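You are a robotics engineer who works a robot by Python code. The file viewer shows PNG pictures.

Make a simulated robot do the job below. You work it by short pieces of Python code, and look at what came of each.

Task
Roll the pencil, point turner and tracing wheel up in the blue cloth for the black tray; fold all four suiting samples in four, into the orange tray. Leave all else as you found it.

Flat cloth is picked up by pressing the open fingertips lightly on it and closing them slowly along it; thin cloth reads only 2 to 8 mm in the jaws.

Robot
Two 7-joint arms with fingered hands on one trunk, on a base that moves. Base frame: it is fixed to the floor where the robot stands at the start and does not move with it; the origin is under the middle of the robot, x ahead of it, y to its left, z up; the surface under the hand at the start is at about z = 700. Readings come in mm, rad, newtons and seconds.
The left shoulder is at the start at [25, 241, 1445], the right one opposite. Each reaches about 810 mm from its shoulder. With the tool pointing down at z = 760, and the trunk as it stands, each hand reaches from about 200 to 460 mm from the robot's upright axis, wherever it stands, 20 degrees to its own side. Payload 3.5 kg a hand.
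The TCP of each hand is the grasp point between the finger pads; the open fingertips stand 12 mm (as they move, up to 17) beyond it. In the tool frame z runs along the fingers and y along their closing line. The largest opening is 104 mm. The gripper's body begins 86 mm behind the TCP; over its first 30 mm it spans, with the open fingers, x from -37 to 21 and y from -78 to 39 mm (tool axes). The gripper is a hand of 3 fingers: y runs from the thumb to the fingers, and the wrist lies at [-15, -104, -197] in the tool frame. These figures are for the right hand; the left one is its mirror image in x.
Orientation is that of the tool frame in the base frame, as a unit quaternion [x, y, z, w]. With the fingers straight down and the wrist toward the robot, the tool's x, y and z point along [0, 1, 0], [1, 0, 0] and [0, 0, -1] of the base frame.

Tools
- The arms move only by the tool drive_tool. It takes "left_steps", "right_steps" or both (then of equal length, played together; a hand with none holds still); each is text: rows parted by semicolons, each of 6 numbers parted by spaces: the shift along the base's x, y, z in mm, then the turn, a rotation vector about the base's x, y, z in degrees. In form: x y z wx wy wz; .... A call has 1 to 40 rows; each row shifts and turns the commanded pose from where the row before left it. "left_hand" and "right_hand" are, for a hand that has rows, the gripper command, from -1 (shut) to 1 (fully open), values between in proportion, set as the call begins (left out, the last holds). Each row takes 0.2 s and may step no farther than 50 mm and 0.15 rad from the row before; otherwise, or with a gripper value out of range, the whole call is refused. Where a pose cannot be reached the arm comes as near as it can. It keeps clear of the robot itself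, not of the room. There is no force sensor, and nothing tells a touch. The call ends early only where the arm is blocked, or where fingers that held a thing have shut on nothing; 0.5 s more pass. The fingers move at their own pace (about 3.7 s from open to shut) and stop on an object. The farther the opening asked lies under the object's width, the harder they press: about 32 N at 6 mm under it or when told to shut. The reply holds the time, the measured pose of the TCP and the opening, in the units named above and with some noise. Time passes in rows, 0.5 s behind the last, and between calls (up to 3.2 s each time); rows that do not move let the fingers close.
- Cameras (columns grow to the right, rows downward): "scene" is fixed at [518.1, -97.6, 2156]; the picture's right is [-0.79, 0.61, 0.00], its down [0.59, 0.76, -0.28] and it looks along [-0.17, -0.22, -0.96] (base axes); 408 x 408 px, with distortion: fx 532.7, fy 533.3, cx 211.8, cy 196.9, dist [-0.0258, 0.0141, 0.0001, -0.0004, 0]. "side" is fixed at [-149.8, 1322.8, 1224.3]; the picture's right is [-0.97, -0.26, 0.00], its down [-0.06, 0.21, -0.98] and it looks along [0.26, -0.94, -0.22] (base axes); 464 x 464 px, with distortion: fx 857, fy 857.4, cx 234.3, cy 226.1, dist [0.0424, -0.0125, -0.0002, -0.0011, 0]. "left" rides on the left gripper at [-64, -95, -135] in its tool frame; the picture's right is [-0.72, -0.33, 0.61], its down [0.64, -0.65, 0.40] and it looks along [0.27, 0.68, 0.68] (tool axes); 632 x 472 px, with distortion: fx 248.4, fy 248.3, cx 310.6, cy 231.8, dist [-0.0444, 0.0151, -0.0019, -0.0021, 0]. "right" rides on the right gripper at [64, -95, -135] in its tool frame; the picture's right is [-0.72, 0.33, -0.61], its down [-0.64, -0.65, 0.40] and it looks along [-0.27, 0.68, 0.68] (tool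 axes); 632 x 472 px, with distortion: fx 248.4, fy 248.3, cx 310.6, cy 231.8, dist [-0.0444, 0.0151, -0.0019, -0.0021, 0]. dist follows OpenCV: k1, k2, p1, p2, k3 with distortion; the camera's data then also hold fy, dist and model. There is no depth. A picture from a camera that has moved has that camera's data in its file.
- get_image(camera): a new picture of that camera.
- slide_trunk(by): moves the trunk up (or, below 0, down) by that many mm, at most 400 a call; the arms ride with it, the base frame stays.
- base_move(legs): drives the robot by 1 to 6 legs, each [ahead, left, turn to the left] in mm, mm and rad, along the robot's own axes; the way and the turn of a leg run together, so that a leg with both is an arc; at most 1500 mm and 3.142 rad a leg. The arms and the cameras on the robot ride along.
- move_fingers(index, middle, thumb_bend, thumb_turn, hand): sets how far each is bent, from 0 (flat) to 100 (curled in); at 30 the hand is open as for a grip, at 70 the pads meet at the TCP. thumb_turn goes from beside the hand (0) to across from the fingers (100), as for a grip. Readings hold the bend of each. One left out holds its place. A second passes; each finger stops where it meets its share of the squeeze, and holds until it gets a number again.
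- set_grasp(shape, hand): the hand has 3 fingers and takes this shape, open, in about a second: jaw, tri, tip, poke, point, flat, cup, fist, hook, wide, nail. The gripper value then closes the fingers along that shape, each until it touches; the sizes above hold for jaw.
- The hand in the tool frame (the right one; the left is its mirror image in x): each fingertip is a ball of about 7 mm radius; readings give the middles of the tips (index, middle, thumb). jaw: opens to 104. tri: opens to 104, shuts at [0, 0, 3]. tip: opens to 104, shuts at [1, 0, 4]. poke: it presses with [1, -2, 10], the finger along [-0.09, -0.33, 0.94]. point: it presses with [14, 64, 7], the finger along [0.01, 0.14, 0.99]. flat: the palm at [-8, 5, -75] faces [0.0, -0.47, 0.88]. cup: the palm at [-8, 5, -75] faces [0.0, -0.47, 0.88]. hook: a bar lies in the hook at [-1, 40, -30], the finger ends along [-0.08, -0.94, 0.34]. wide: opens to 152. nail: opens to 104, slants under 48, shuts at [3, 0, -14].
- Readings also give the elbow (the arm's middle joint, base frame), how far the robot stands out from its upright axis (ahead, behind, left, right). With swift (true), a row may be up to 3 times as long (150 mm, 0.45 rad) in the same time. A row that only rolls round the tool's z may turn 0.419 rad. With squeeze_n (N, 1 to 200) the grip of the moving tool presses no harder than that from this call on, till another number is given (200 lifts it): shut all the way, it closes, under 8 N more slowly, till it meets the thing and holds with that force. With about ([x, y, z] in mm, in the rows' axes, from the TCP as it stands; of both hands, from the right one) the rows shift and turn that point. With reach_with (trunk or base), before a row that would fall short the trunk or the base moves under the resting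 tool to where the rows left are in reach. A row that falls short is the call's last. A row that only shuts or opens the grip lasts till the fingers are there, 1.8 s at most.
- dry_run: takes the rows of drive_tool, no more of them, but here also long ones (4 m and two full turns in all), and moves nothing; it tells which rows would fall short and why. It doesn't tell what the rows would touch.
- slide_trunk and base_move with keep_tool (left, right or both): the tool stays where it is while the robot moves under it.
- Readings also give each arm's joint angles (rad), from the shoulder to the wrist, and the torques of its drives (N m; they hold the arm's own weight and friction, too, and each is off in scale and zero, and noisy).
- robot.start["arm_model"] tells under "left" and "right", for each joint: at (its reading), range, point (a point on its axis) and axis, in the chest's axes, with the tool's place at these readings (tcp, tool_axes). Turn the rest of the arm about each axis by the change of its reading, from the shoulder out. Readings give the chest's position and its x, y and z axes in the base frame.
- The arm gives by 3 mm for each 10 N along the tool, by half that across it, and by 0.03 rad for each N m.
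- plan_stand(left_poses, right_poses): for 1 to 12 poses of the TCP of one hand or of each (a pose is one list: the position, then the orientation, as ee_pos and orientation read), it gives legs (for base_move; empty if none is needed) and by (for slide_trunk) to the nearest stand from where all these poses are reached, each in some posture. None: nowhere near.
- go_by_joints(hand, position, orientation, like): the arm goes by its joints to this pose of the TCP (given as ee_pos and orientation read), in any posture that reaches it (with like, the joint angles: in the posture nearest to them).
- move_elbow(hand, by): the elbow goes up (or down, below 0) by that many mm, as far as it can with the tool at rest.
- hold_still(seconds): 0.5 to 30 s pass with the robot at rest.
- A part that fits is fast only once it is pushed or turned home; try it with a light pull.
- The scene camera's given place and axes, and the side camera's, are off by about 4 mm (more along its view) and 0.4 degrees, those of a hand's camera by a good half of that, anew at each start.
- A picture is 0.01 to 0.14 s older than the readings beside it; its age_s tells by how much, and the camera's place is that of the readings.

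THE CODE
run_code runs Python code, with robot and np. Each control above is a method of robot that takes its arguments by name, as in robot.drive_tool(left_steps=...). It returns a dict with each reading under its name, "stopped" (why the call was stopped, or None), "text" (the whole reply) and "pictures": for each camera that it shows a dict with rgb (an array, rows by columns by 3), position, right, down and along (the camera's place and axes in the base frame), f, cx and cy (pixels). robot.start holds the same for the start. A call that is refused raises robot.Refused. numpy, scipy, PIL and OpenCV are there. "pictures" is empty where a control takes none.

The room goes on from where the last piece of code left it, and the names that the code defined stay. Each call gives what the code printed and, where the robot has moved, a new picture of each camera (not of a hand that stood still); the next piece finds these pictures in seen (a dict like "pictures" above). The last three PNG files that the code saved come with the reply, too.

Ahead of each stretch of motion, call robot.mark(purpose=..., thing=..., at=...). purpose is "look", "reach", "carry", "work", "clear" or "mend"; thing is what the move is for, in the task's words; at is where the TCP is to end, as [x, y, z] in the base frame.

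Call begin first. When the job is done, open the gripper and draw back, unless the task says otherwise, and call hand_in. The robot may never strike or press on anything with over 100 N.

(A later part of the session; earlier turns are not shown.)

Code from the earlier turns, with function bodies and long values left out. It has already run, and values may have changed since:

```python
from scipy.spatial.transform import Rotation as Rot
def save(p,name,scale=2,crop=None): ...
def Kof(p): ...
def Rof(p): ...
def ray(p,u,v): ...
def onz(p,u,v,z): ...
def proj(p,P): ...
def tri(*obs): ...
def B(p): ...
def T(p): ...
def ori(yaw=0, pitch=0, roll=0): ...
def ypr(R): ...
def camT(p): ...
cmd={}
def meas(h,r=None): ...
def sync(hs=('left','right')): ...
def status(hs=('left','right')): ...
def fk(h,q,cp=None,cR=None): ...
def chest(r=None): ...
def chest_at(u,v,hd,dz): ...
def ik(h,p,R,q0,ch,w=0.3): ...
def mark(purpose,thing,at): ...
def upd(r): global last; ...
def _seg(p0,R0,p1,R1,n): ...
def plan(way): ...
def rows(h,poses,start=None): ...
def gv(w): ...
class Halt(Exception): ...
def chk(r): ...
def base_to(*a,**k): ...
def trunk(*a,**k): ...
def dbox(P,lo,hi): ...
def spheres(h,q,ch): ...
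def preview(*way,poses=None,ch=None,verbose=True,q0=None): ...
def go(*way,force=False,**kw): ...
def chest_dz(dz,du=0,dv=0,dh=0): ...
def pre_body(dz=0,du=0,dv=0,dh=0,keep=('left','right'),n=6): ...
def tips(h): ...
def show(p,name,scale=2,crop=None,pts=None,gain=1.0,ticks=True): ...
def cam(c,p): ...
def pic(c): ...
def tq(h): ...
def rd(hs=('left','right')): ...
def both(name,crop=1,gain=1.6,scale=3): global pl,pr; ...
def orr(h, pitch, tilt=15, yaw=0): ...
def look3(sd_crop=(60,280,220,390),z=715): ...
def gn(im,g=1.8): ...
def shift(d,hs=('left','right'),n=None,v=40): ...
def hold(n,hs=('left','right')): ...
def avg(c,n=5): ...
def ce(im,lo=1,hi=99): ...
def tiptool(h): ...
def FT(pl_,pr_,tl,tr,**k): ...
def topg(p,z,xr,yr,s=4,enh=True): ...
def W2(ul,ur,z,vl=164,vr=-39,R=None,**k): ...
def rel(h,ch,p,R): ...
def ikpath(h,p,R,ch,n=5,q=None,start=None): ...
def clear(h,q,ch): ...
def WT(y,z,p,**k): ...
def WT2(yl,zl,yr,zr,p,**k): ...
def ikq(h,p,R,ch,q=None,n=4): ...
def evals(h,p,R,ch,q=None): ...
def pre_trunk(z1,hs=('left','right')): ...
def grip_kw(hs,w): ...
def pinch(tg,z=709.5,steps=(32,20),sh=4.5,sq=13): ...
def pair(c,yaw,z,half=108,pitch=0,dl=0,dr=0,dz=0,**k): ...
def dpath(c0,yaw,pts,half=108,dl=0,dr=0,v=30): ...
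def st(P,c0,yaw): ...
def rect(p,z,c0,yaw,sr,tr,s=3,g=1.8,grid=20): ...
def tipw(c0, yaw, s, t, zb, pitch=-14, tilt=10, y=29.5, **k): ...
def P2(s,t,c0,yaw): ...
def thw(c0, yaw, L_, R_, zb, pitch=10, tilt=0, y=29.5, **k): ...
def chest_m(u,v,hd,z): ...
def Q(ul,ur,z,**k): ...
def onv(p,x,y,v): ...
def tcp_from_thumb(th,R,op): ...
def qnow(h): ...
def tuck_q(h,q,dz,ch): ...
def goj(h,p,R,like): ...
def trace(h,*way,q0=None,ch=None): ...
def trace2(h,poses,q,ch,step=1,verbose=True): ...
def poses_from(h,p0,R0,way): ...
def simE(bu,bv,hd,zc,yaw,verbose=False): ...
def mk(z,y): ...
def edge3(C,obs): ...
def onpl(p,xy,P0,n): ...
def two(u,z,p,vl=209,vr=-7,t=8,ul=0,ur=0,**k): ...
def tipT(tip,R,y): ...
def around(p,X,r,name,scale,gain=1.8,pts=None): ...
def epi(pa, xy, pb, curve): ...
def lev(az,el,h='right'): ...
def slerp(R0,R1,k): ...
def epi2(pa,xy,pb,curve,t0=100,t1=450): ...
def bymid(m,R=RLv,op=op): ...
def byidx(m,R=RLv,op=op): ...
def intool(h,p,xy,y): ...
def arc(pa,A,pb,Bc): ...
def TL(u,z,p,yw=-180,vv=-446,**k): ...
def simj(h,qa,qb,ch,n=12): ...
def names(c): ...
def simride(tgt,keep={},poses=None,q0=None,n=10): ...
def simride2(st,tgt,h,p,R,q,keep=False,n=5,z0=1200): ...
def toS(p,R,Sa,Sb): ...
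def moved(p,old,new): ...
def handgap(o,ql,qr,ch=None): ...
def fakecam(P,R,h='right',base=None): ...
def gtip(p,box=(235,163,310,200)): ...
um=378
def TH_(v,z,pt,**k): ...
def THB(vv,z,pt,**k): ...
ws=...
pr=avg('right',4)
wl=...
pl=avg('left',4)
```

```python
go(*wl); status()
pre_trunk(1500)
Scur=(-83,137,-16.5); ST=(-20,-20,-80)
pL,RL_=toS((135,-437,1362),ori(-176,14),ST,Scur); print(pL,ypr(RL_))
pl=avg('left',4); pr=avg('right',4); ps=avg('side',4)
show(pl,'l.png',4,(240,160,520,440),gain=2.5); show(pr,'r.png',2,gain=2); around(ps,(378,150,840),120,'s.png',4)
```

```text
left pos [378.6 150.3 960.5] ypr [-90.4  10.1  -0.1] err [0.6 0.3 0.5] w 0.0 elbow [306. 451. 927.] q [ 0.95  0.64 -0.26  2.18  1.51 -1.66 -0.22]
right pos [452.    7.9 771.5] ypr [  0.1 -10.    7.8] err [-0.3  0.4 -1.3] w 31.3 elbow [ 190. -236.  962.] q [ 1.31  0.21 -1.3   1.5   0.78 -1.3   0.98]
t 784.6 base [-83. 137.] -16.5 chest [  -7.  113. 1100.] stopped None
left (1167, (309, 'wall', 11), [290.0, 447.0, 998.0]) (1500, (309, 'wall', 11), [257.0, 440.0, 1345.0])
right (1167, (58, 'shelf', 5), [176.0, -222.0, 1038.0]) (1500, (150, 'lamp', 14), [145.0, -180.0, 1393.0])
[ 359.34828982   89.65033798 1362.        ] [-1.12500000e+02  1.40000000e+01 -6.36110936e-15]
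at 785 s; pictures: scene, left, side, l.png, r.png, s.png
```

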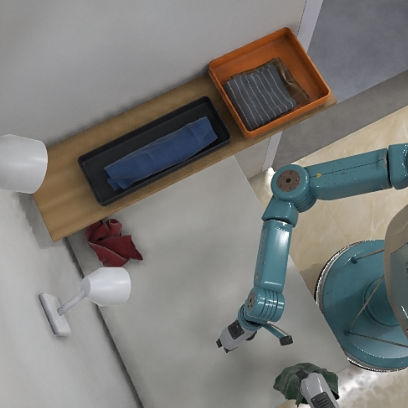

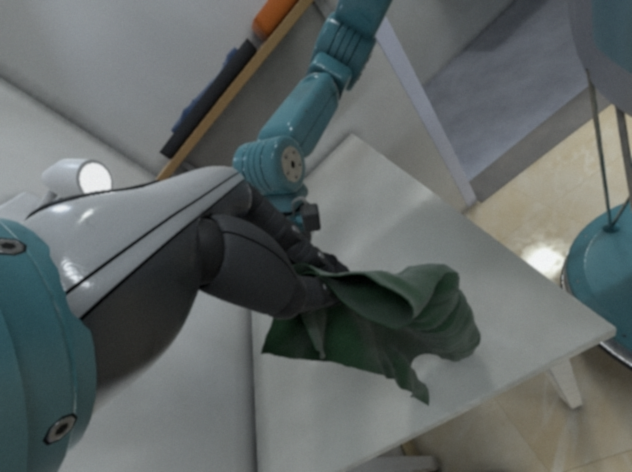

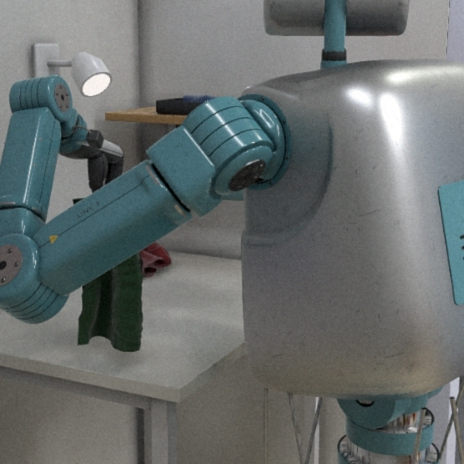

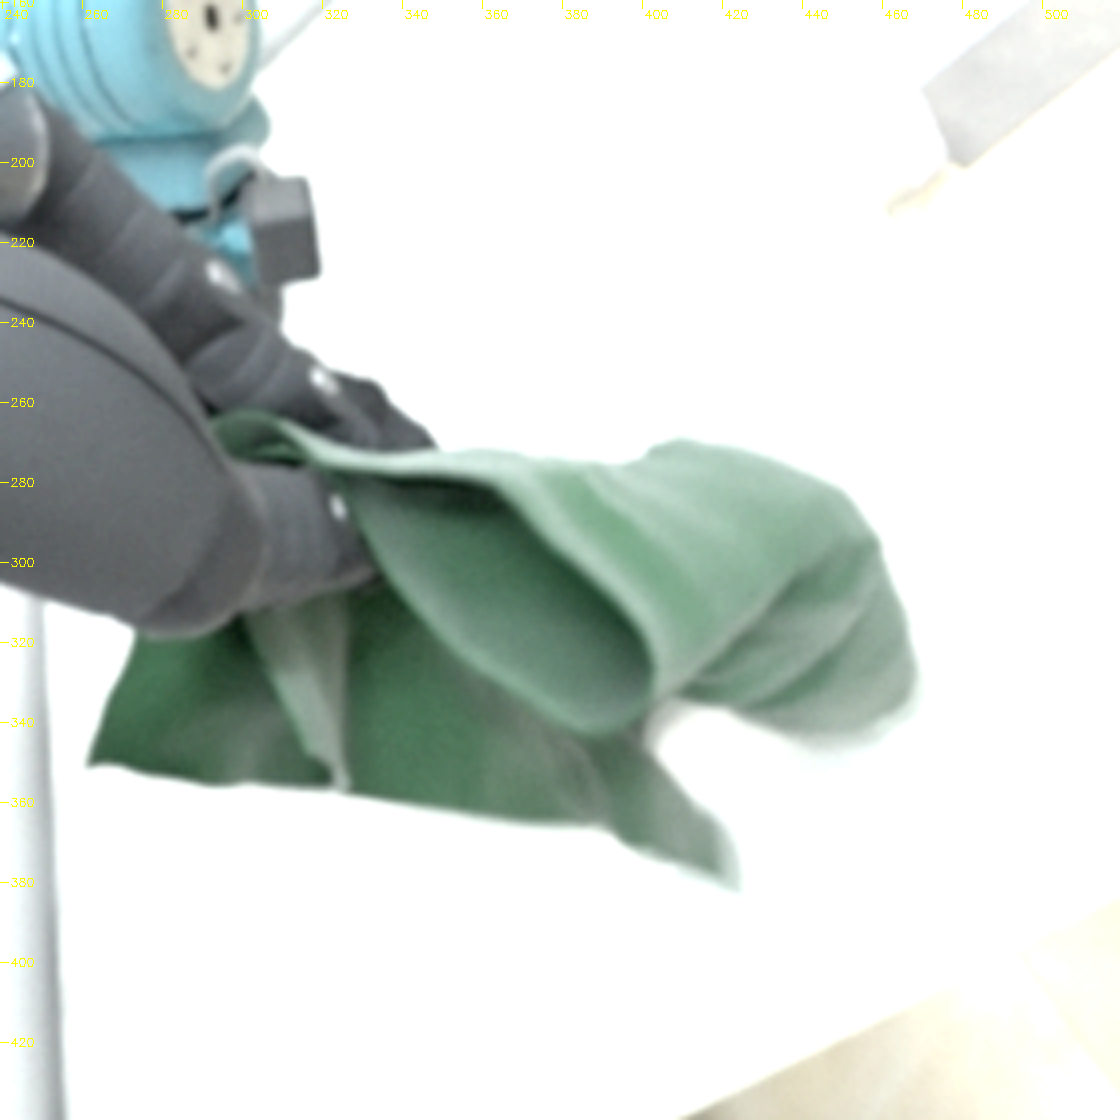

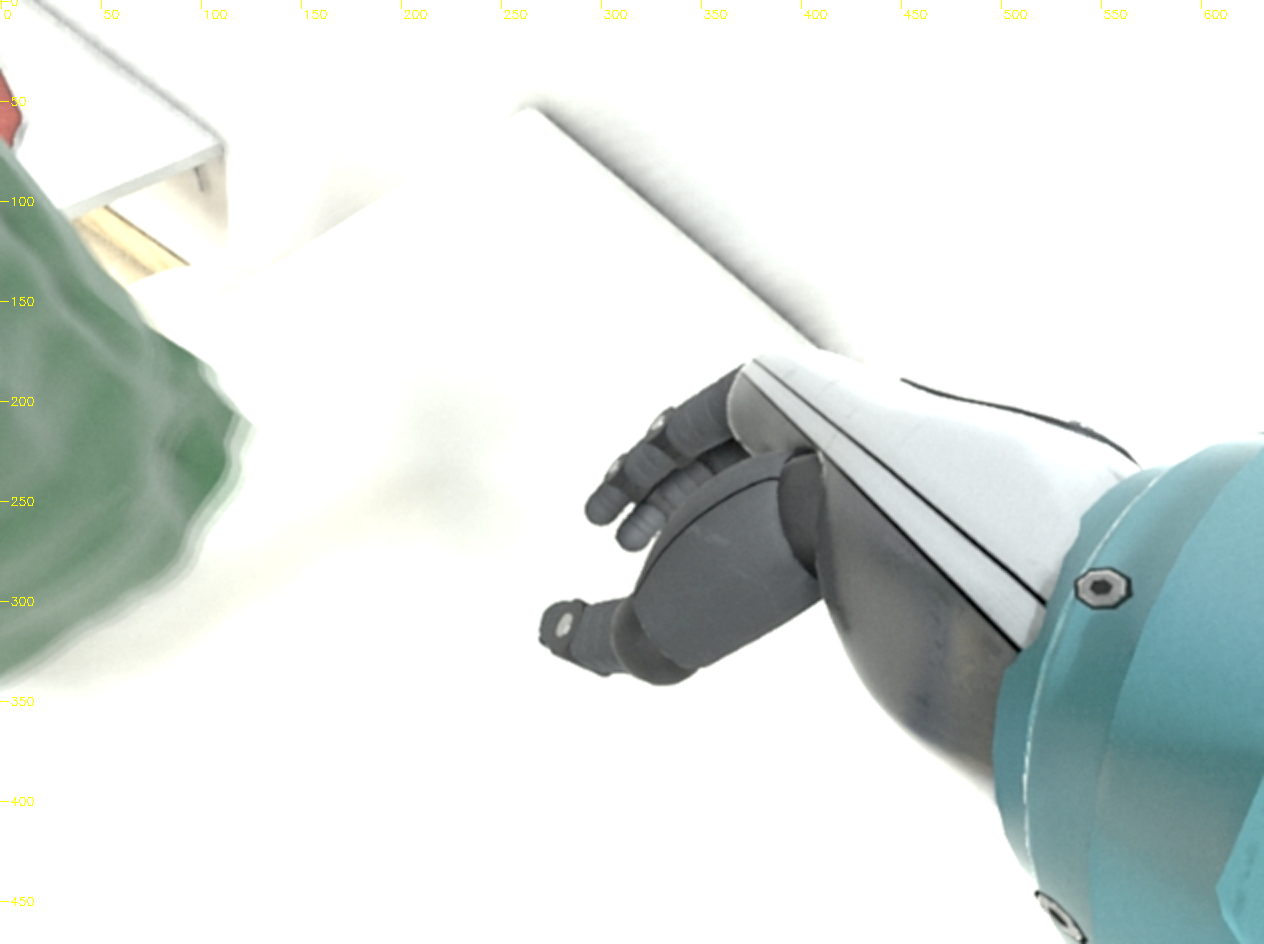

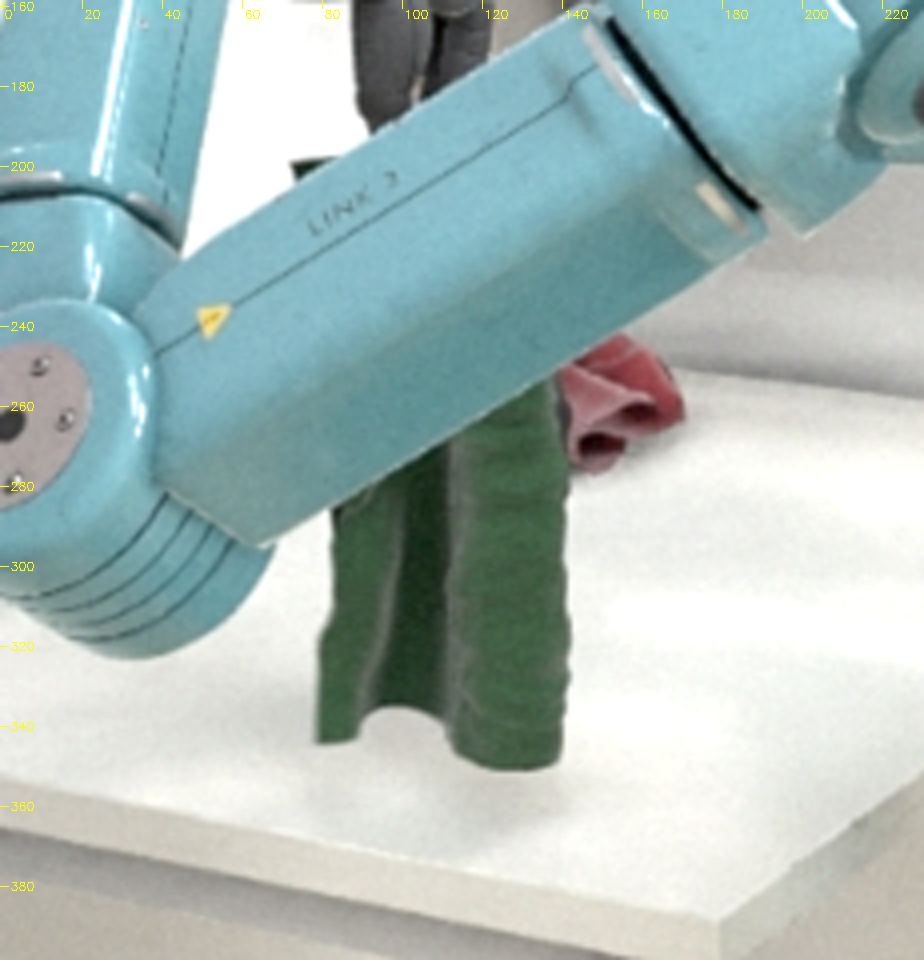

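```python
mark('carry','green suiting sample',(160,-430,1365))
trunk(400); status()
pL,RL_=toS((158,-432,1366),ori(-172,10),ST,Scur)
pR,RR_=toS((-205,-340,1130),ori(-22,5),ST,Scur); print(pL,ypr(RL_),pR,ypr(RR_))
wt=[dict(left=((371,135,1364),ori(-99,10)),right=((300,-85,1150),ori(20,0))),dict(left=(pL,RL_),right=(pR,RR_))]
ql=trace('left',*wt); qr=trace('right',*wt)
simride2(Scur,ST,'left',pL,RL_,ql,z0=1500); simride2(Scur,ST,'right',pR,RR_,qr,z0=1500)
```

```text
left pos [ 379.3  149.8 1359.2] ypr [-90.2  10.    0.2] err [0. 0. 0.] w 0.0 elbow [ 257.  466. 1370.] q [ 0.92  0.66 -0.49  1.84  1.52 -1.51 -0.41]
right pos [ 451.8    8.2 1170.2] ypr [ 0.2 -9.8  8. ] err [0. 0. 0.] w 31.3 elbow [ 126. -144. 1350.] q [ 0.99 -0.04 -0.88  1.03  0.58 -1.27  0.53]
t 790.4 base [-83. 137.] -16.5 chest [ -83.  136. 1501.] stopped None
[ 365.13616771  112.46481736 1366.        ] [-1.08500000e+02  1.00000000e+01  6.36110936e-15] [ 120.83240029 -171.34615709 1130.        ] [41.5  5.   0. ]
[ 378.  147. 1360.] [ 259.  463. 1371.] (305, 'wall', 11) [ 0.93  0.65 -0.51  1.82  1.54 -1.52 -0.44]
[ 376.  144. 1361.] [ 261.  459. 1373.] (302, 'wall', 11) [ 0.95  0.64 -0.52  1.81  1.55 -1.53 -0.46]
[ 374.  141. 1362.] [ 263.  456. 1375.] (300, 'wall', 11) [ 0.96  0.63 -0.53  1.79  1.57 -1.53 -0.49]
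[ 373.  138. 1363.] [ 266.  453. 1377.] (297, 'wall', 11) [ 0.97  0.62 -0.54  1.77  1.59 -1.54 -0.51]
[ 371.  135. 1364.] [ 268.  449. 1379.] (295, 'wall', 11) [ 0.99  0.61 -0.55  1.76  1.61 -1.55 -0.53]
[ 370.  130. 1364.] [ 270.  445. 1381.] (291, 'wall', 11) [ 1.01  0.6  -0.57  1.74  1.62 -1.55 -0.56]
[ 369.  126. 1365.] [ 273.  441. 1384.] (288, 'wall', 11) [ 1.02  0.59 -0.59  1.71  1.64 -1.56 -0.59]
[ 367.  121. 1365.] [ 276.  436. 1387.] (285, 'wall', 11) [ 1.04  0.58 -0.61  1.69  1.66 -1.56 -0.61]
[ 366.  117. 1366.] [ 278.  432. 1390.] (282, 'wall', 11) [ 1.06  0.57 -0.63  1.67  1.68 -1.56 -0.64]
[ 365.  112. 1366.] [ 280.  427. 1394.] (279, 'wall', 11) [ 1.08  0.55 -0.66  1.64  1.7  -1.57 -0.67]
[ 421.  -10. 1166.] [ 101. -181. 1327.] (161, 'lamp', 14) [ 0.91  0.11 -0.91  1.28  0.6  -1.31  0.52]
[ 391.  -29. 1162.] [  75. -212. 1311.] (178, 'lamp', 14) [ 0.83  0.23 -0.92  1.49  0.61 -1.32  0.5 ]
[ 361.  -48. 1158.] [  46. -240. 1300.] (160, 'otray', 5) [ 0.76  0.35 -0.91  1.66  0.61 -1.31  0.45]
[ 330.  -66. 1154.] [  13. -264. 1292.] (143, 'otray', 5) [ 0.67  0.46 -0.88  1.81  0.62 -1.28  0.39]
[ 300.  -85. 1150.] [ -21. -286. 1289.] (138, 'otray', 5) [ 0.58  0.57 -0.85  1.94  0.63 -1.24  0.32]
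[ 264. -102. 1146.] [ -60. -309. 1294.] (150, 'otray', 5) [ 0.49  0.7  -0.8   2.05  0.71 -1.16  0.24]
[ 228. -120. 1142.] [-100. -332. 1308.] (148, 'rwall', 5) [ 0.38  0.84 -0.75  2.14  0.79 -1.06  0.14]
[ 192. -137. 1138.] [-137. -353. 1334.] (127, 'rwall', 5) [ 0.28  1.   -0.71  2.2   0.89 -0.92  0.04]
[ 157. -154. 1134.] [-169. -372. 1371.] (108, 'rwall', 5) [ 0.17  1.17 -0.69  2.24  1.   -0.75 -0.08]
[ 121. -171. 1130.] [-190. -386. 1418.] (94, 'rwall', 5) [ 0.08  1.35 -0.71  2.26  1.16 -0.54 -0.27]
left 0.0 [ 365.  112. 1366.] 0.0 (279, 'wall', 11) [ 284.  429. 1392.] [ 1.07  0.55 -0.66  1.66  1.7  -1.57 -0.66]
left 0.2 [ 361.  -17. 1366.] 0.0 (257, 'wall', 11) [ 352.  310. 1392.] [ 1.07  0.55 -0.66  1.66  1.7  -1.57 -0.66]
left 0.4 [ 336. -140. 1366.] 0.0 (260, 'wall', 11) [ 399.  180. 1392.] [ 1.07  0.55 -0.66  1.66  1.7  -1.57 -0.66]
left 0.6 [ 292. -253. 1366.] 0.0 (236, 'lamp', 5) [ 424.   46. 1392.] [ 1.07  0.55 -0.66  1.66  1.7  -1.57 -0.66]
left 0.8 [ 232. -351. 1366.] 0.0 (171, 'rwall', 14) [ 425.  -88. 1392.] [ 1.07  0.55 -0.66  1.66  1.7  -1.57 -0.66]
left 1.0 [ 158. -432. 1366.] 0.0 (67, 'rwall', 11) [ 405. -218. 1392.] [ 1.07  0.55 -0.66  1.66  1.7  -1.57 -0.66]
right 0.0 [ 121. -171. 1130.] 0.0 (91, 'rwall', 5) [-186. -389. 1426.] [ 0.06  1.38 -0.72  2.28  1.14 -0.51 -0.24]
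right 0.2 [  61. -240. 1130.] 0.0 (95, 'rwall', 5) [-286. -385. 1426.] [ 0.06  1.38 -0.72  2.28  1.14 -0.51 -0.24]
right 0.4 [  -6. -292. 1130.] 0.0 (112, 'otray', 14) [-376. -357. 1426.] [ 0.06  1.38 -0.72  2.28  1.14 -0.51 -0.24]
right 0.6 [ -75. -326. 1130.] 0.0 (134, 'otray', 14) [-450. -307. 1426.] [ 0.06  1.38 -0.72  2.28  1.14 -0.51 -0.24]
right 0.8 [-143. -341. 1130.] 0.0 (158, 'rwall', 11) [-505. -241. 1426.] [ 0.06  1.38 -0.72  2.28  1.14 -0.51 -0.24]
right 1.0 [-205. -340. 1130.] 0.0 (179, 'rwall', 14) [-536. -163. 1426.] [ 0.06  1.38 -0.72  2.28  1.14 -0.51 -0.24]
at 790 s; pictures: scene, right, left, side
```

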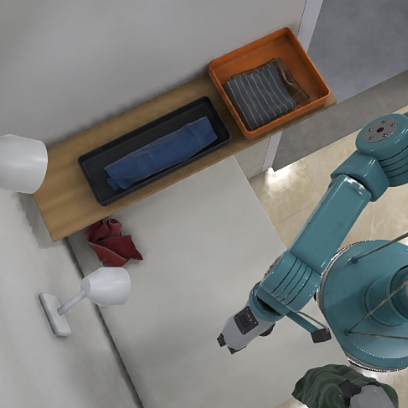

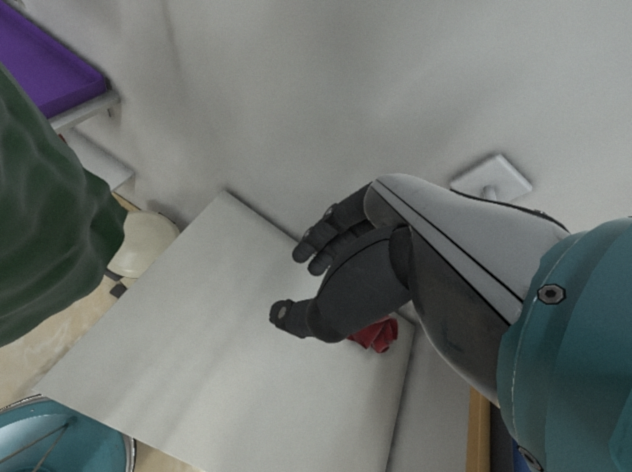

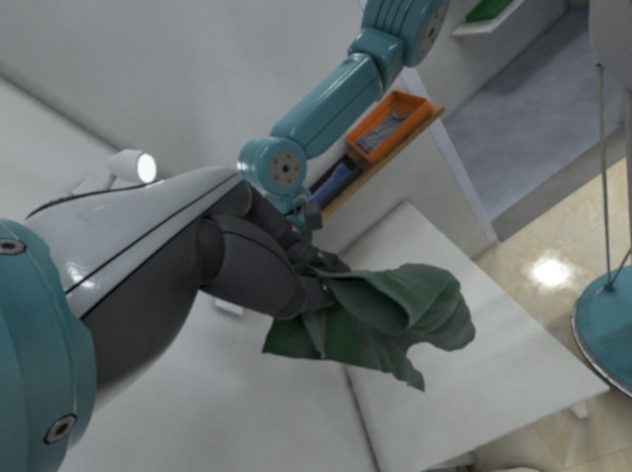

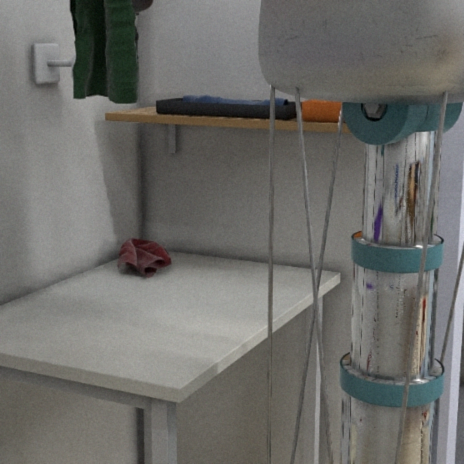

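```python
pR,RR_=toS((-130,-345,1095),ori(-22,5),ST,Scur)
wt=[dict(left=((371,135,1364),ori(-99,8)),right=((310,-60,1135),ori(20,0))),dict(left=(pL,Rot.from_euler('z',-108.5,degrees=True)*ori(0,6)),right=(pR,RR_))]
preview(*wt)
go(*wt); status()
simride2(Scur,ST,'right',*cmd['right'],qnow('right'),z0=1500)
```

```text
left 10 rows; clearance (283, 'wall', 11, 9) ik err 0.0 end elbow [ 285.  423. 1405.] q [ 1.13  0.55 -0.71  1.64  1.67 -1.59 -0.64] ext 438
right 10 rows; clearance (123, 'rwall', 5, 9) ik err 0.0 end elbow [-145. -357. 1340.] q [ 0.28  1.04 -0.93  2.18  0.83 -0.7  -0.04] ext 319
left pos [ 363.6  113.  1366.8] ypr [-108.5    5.8   -0.4] err [-1.6  0.5  0.8] w 0.0 elbow [ 283.  410. 1391.] q [ 1.08  0.49 -0.61  1.64  1.61 -1.68 -0.63]
right pos [ 158.6 -106.1 1096.7] ypr [41.4  5.   0. ] err [-0.2  0.3  1.7] w 31.3 elbow [-144. -358. 1341.] q [ 0.29  1.05 -0.94  2.19  0.83 -0.7  -0.03]
t 793.1 base [-83. 137.] -16.5 chest [ -84.  136. 1500.] stopped None
right 0.0 [ 159. -106. 1095.] 0.0 (120, 'rwall', 5) [-141. -360. 1345.] [ 0.27  1.07 -0.95  2.2   0.81 -0.68 -0.02]
right 0.2 [ 112. -185. 1095.] 0.0 (113, 'rwall', 5) [-237. -367. 1345.] [ 0.27  1.07 -0.95  2.2   0.81 -0.68 -0.02]
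right 0.4 [  56. -249. 1095.] 0.0 (103, 'otray', 13) [-324. -350. 1345.] [ 0.27  1.07 -0.95  2.2   0.81 -0.68 -0.02]
right 0.6 [  -5. -298. 1095.] 0.0 (80, 'otray', 14) [-398. -313. 1345.] [ 0.27  1.07 -0.95  2.2   0.81 -0.68 -0.02]
right 0.8 [ -68. -330. 1095.] 0.0 (104, 'otray', 14) [-455. -258. 1345.] [ 0.27  1.07 -0.95  2.2   0.81 -0.68 -0.02]
right 1.0 [-130. -345. 1095.] 0.0 (154, 'otray', 14) [-491. -190. 1345.] [ 0.27  1.07 -0.95  2.2   0.81 -0.68 -0.02]
at 793 s; pictures: scene, right, left, side
```

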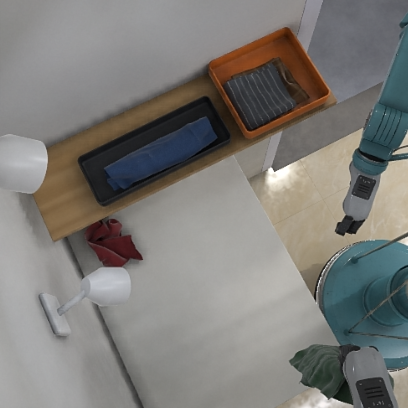

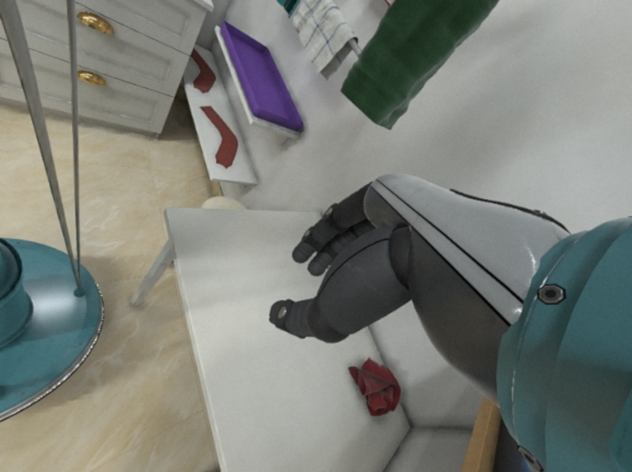

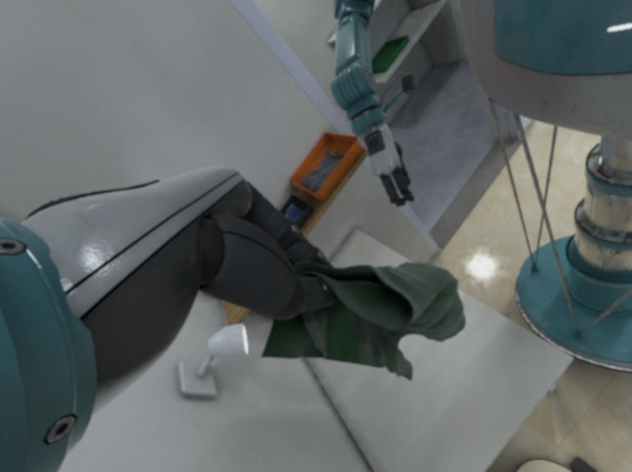

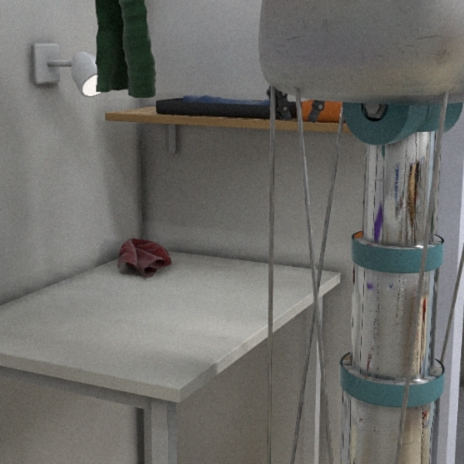

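```python
base_to(*ST); status()
pl=avg('left',4); pr=avg('right',4); ps=avg('side',4); pc=avg('scene',4)
show(pl,'l.png',4,(240,160,520,440),gain=2.5); show(pr,'r.png',2,gain=1.6); around(pc,(155,-440,1150),85,'c.png',6,gain=1.5)
```

```text
left pos [ 152.4 -435.1 1367.1] ypr [-172.3    5.8   -0.3] err [0. 0. 0.] w 0.0 elbow [ 383. -233. 1391.] q [ 1.08  0.49 -0.61  1.64  1.61 -1.68 -0.63]
right pos [-135.3 -347.7 1096.8] ypr [-22.7   4.9   0.1] err [0. 0. 0.] w 31.3 elbow [-494. -186. 1342.] q [ 0.29  1.05 -0.94  2.19  0.84 -0.7  -0.03]
t 797.8 base [-24. -23.] -80.9 chest [ -24.  -23. 1500.] stopped None
at 798 s; pictures: scene, right, left, side, l.png, r.png, c.png
```

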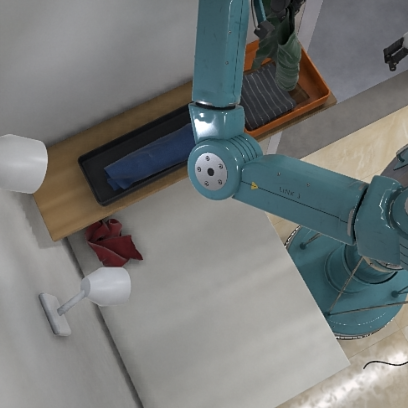

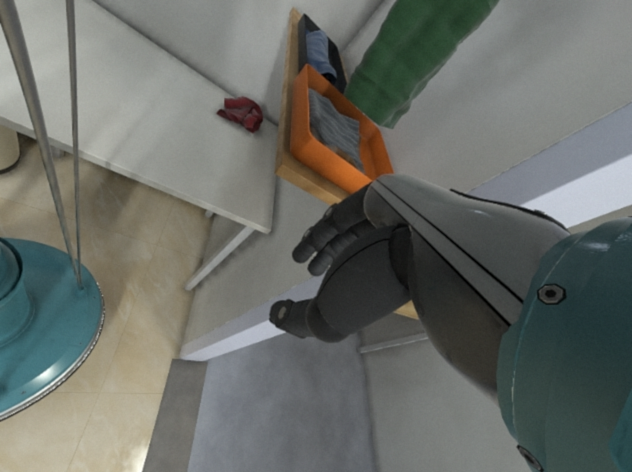

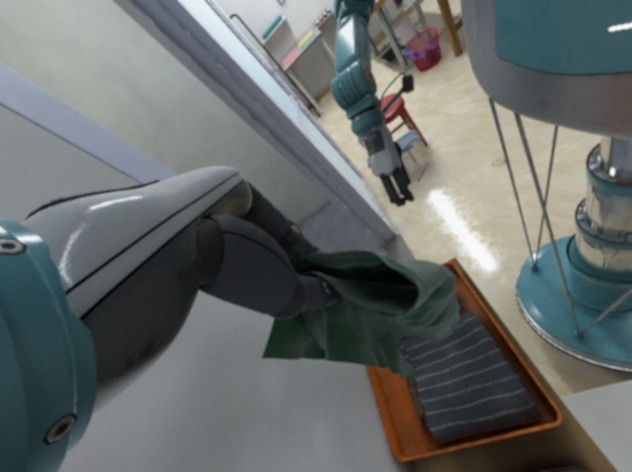

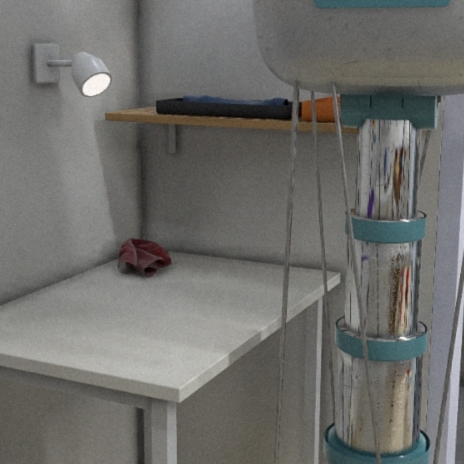

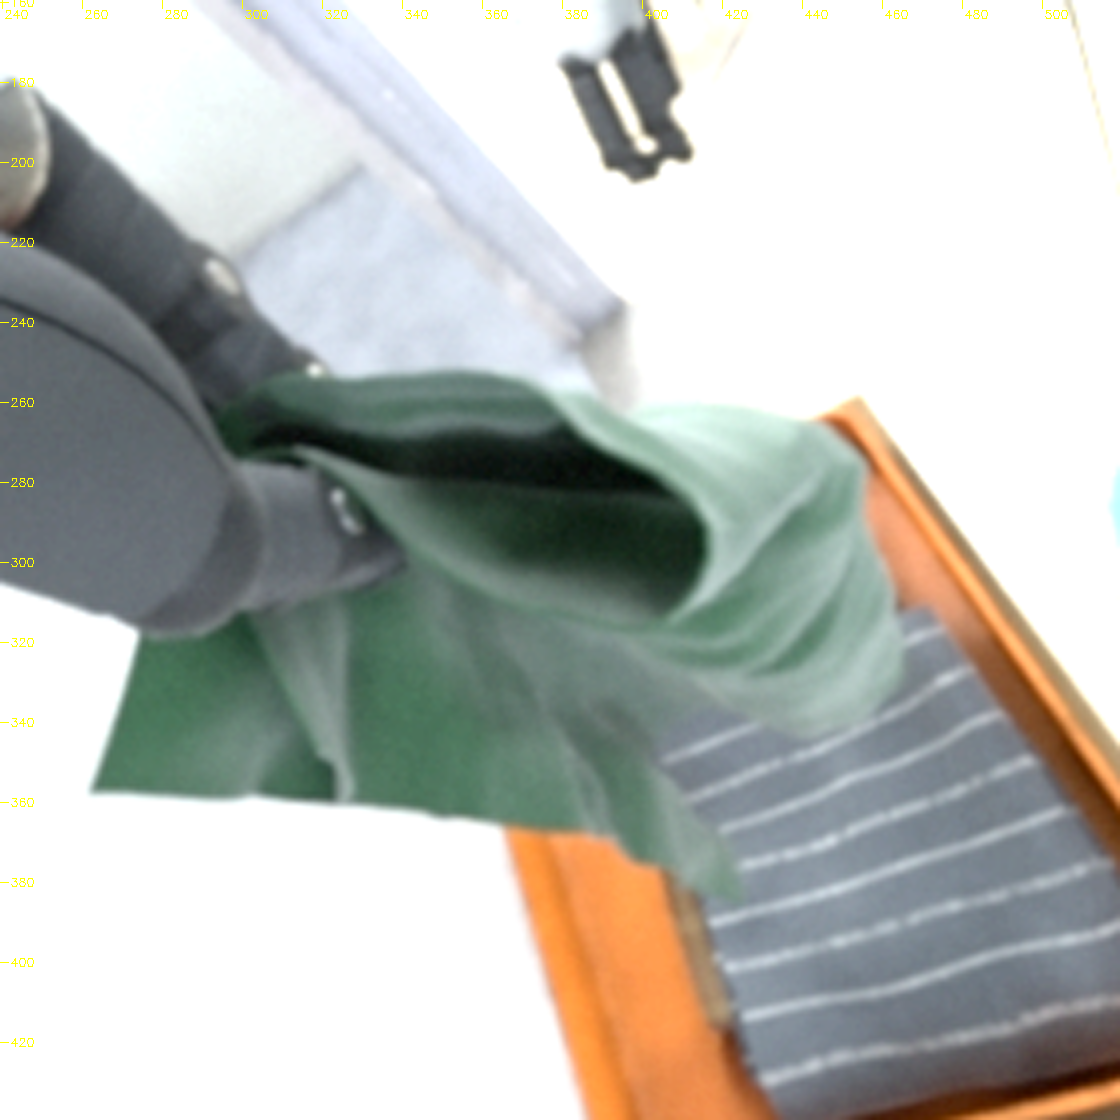

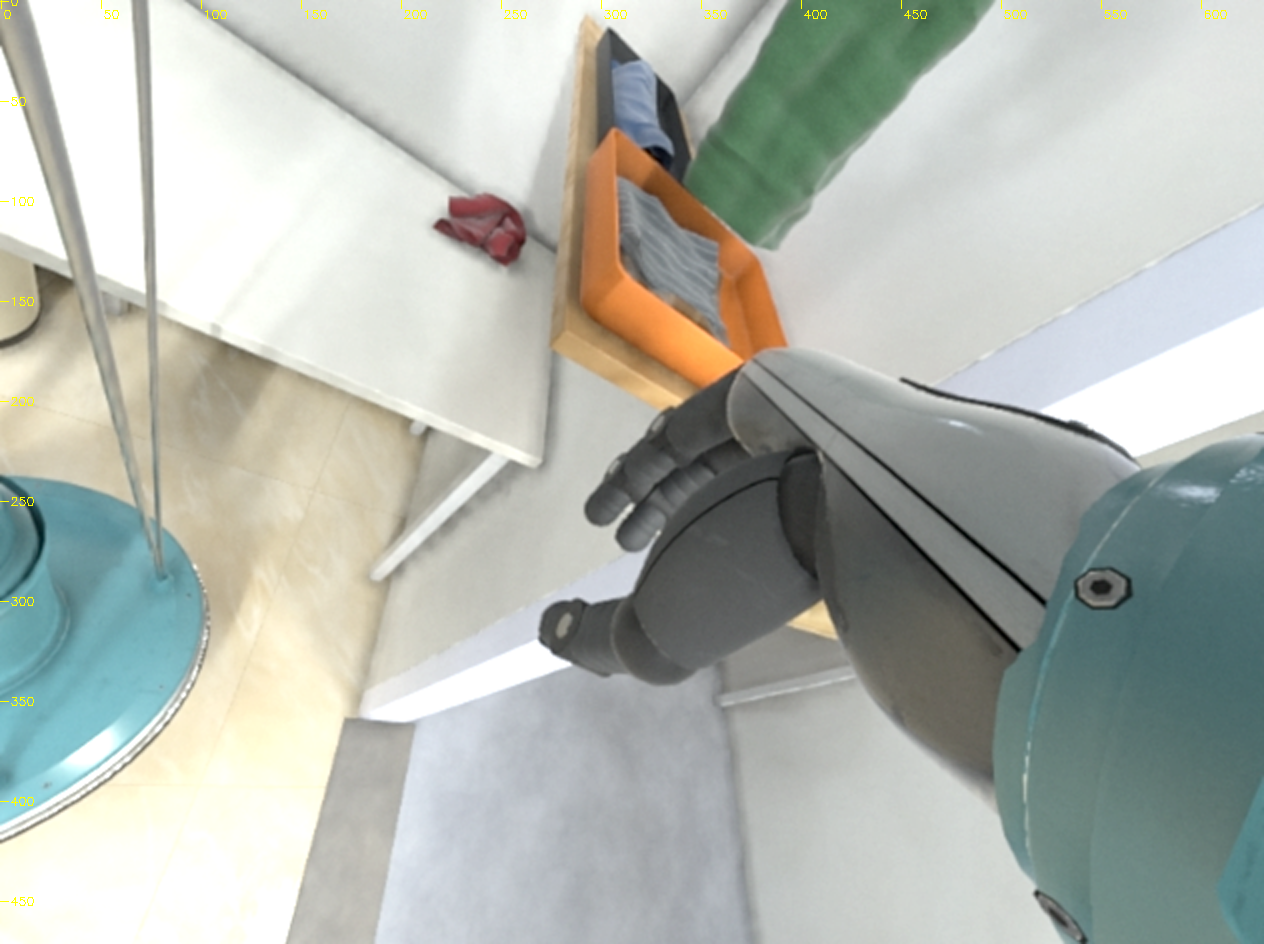

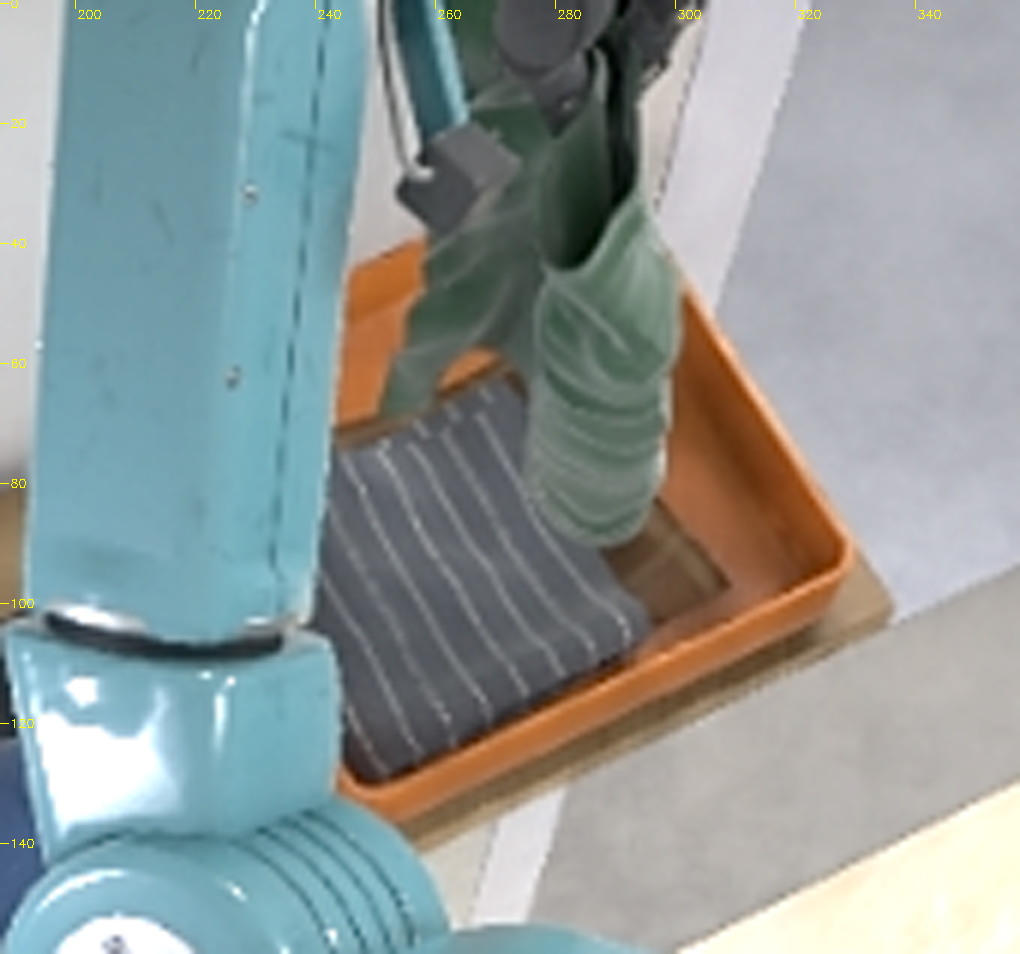

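```python
pl=avg('left',4); pr=avg('right',4); pc=avg('scene',4)
show(pl,'l.png',6,(340,230,500,410),gain=2.2); show(pr,'r.png',6,(290,0,470,190),gain=1.8); show(pc,'c.png',10,(230,10,330,110),gain=1.8)
print(tri((pl,424,383),(pc,251,68)))
print(tri((pl,447,343),(pc,283,90)))
print(tri((pr,385,124),(pc,268,58)))
```

```text
(array([ 208.2, -443.6, 1212.4]), [2.9, 2.9])
(array([ 150.4, -416.3, 1116.5]), [9.2, 9.2])
(array([ 141.7, -484.3, 1140.4]), [0.2, 0.2])
at 799 s; pictures: l.png, r.png, c.png
```

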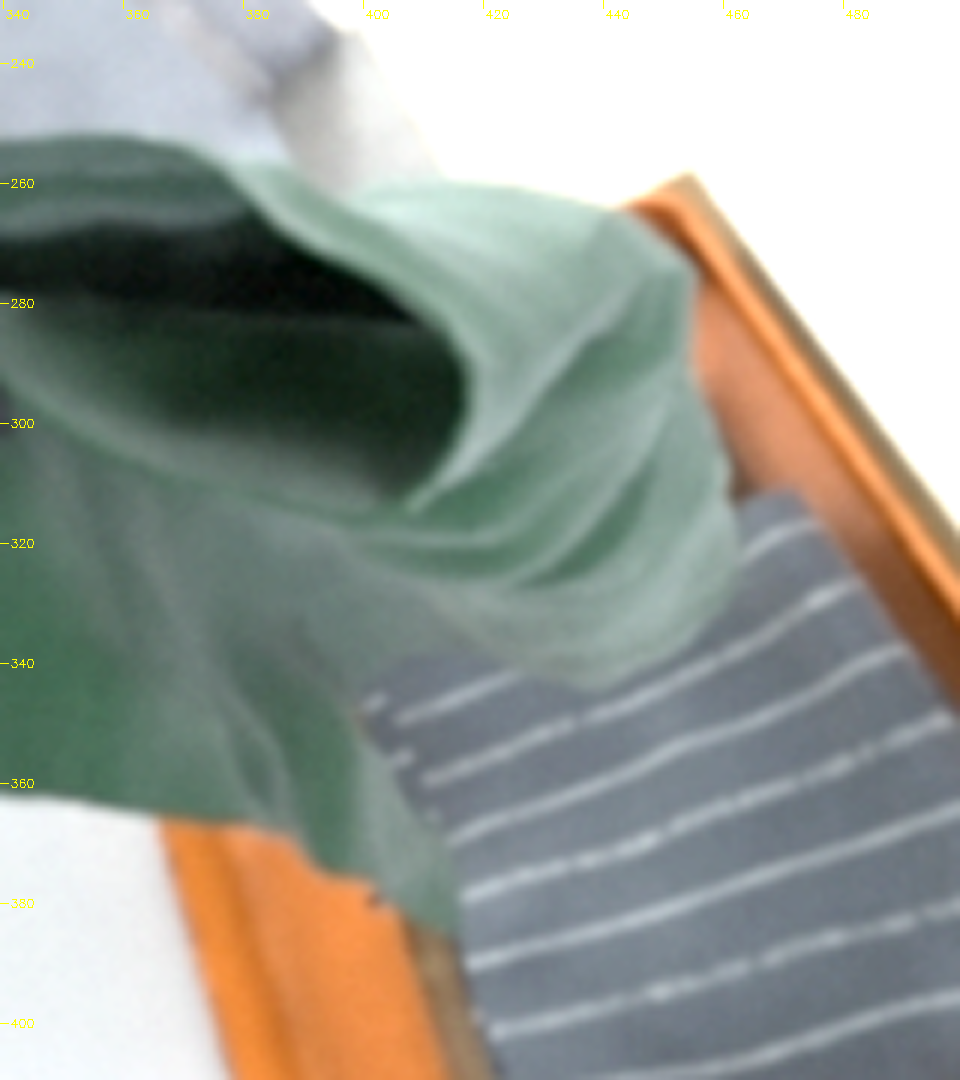

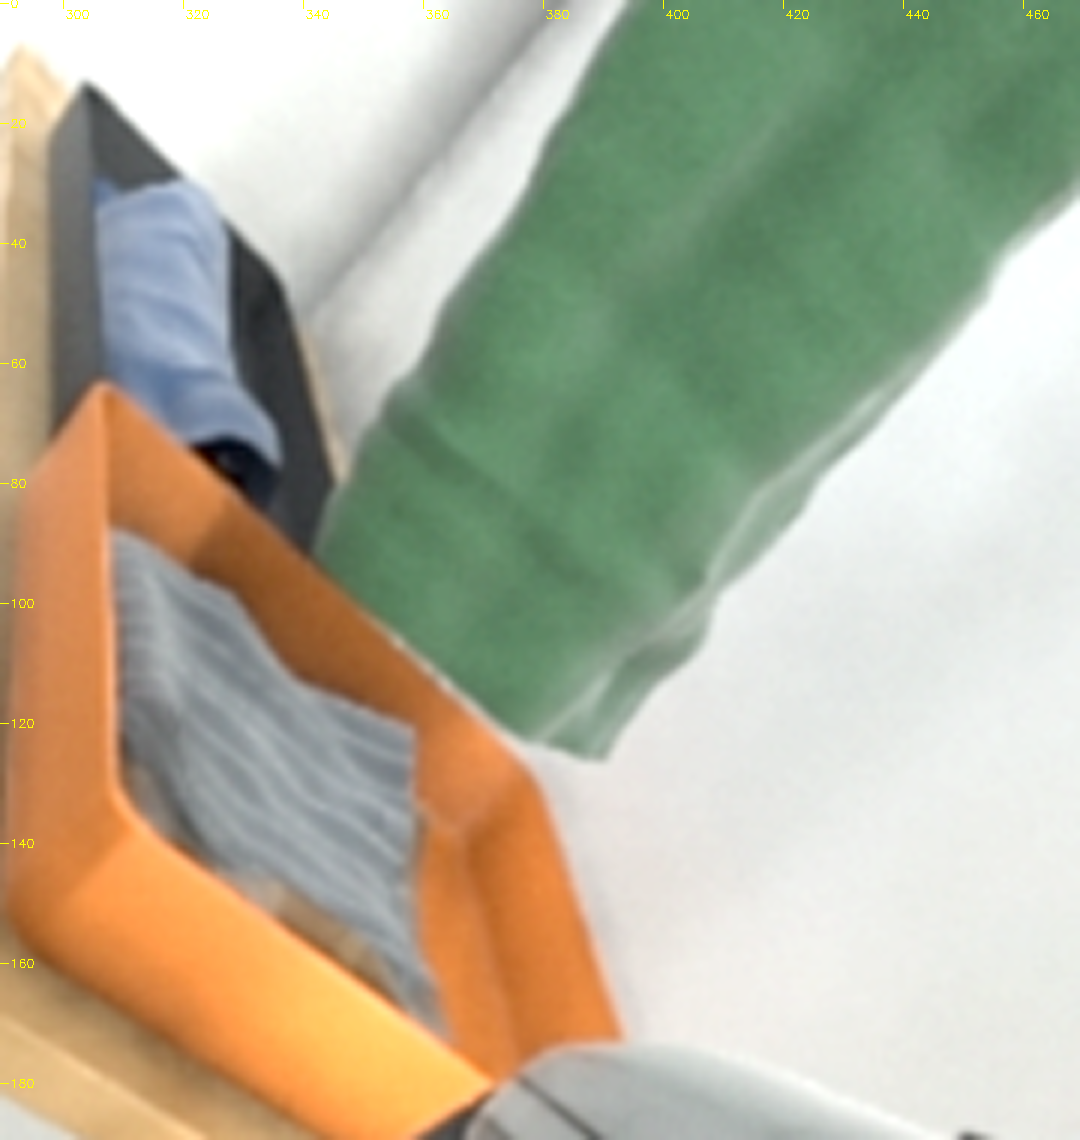

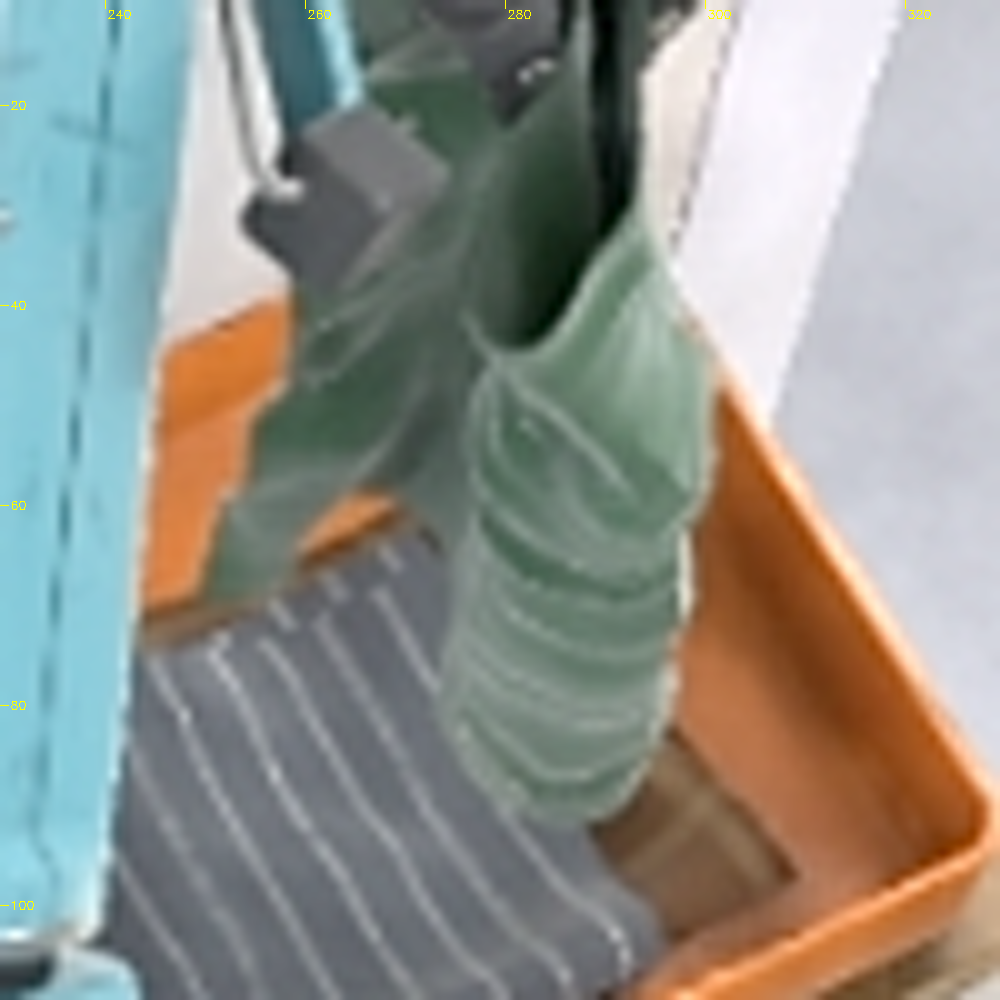

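```python
print(tri((pl,415.5,385),(pc,249.5,69),(pr,390,126)))
for xy in [(249.5,69),(256,69),(262,60),(268,58),(274,66),(273,80),(285,91),(295,84)]: print('scene',xy,onz(pc,*xy,1137).round())
for xy in [(415.5,385),(414,368),(399,347),(408,338),(425,340),(440,344),(458,330)]: print('left',xy,onz(pl,*xy,1137).round())
print('grey corners',tri((pr,358.5,121),(pl,435,441)),tri((pr,308,88),(pl,538,412)),tri((pc,270,63),(pr,364,172)),tri((pc,295,104),(pl,471,311)))
show(pl,'l.png',4,(350,240,580,470),gain=2.2)
```

```text
(array([ 181.6, -493.5, 1127.1]), [17.3, 7.9, 25.1])
scene (249.5, 69) [ 189. -481. 1137.]
scene (256, 69) [ 176. -474. 1137.]
scene (262, 60) [ 154. -487. 1137.]
scene (268, 58) [ 141. -486. 1137.]
scene (274, 66) [ 139. -463. 1137.]
scene (273, 80) [ 157. -435. 1137.]
scene (285, 91) [ 147. -400. 1137.]
scene (295, 84) [ 120. -405. 1137.]
left (415.5, 385) [ 193. -475. 1137.]
left (414, 368) [ 176. -468. 1137.]
left (399, 347) [ 146. -476. 1137.]
left (408, 338) [ 140. -460. 1137.]
left (425, 340) [ 151. -440. 1137.]
left (440, 344) [ 162. -425. 1137.]
left (458, 330) [ 155. -398. 1137.]
grey corners (array([ 244.5, -501.3, 1085.2]), [6.1, 6.1]) (array([ 242.9, -382.8, 1072.8]), [7.1, 7.1]) (array([ 114.6, -508.5, 1068.2]), [3.6, 3.6]) (array([ 133. , -374.2, 1109.5]), [0.2, 0.2])
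at 799 s; pictures: l.png
```

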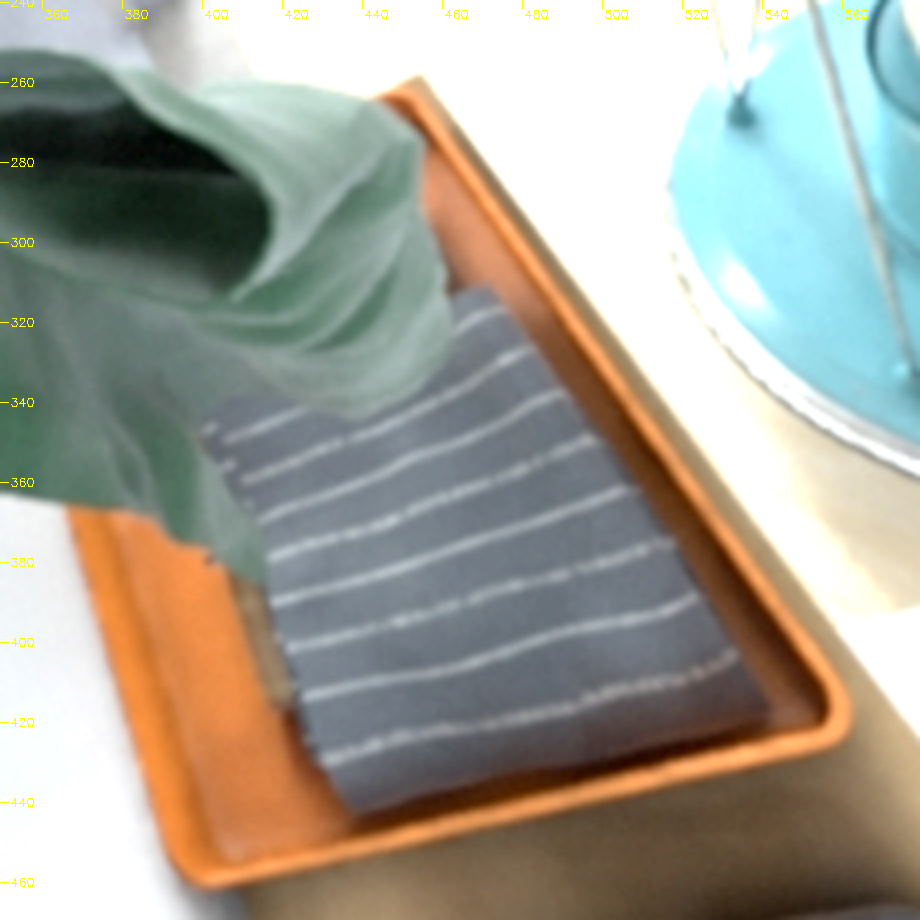

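```python
mark('work','green suiting sample (second fold)',(149,-436,1122))
w=[TL(128,1352,-12,-182,-440,w=0.07)]
preview(*w); go(*w); status(['left'])
pl=avg('left',4); pr=avg('right',4); pc=avg('scene',4)
show(pl,'l.png',4,(240,200,520,460),gain=2.2); show(pr,'r.png',4,(290,0,520,200),gain=1.8); show(pc,'c.png',8,(230,0,340,120),gain=1.8)
```

```text
left 6 rows; clearance (38, 'rwall', 11, 5) ik err 0.0 end elbow [ 347. -269. 1433.] q [ 1.28  0.36 -0.89  1.53  1.54 -1.78 -0.68] ext 459
left pos [ 128.3 -441.2 1352.3] ypr [ 1.78e+02 -1.19e+01  1.00e-01] err [ 0.3 -1.2  0.3] w 0.0 elbow [ 350. -269. 1436.] q [ 1.29  0.37 -0.91  1.53  1.55 -1.76 -0.68]
t 800.9 base [-24. -23.] -80.9 chest [ -24.  -24. 1500.] stopped None
at 801 s; pictures: scene, left, side, l.png, r.png, c.png
```

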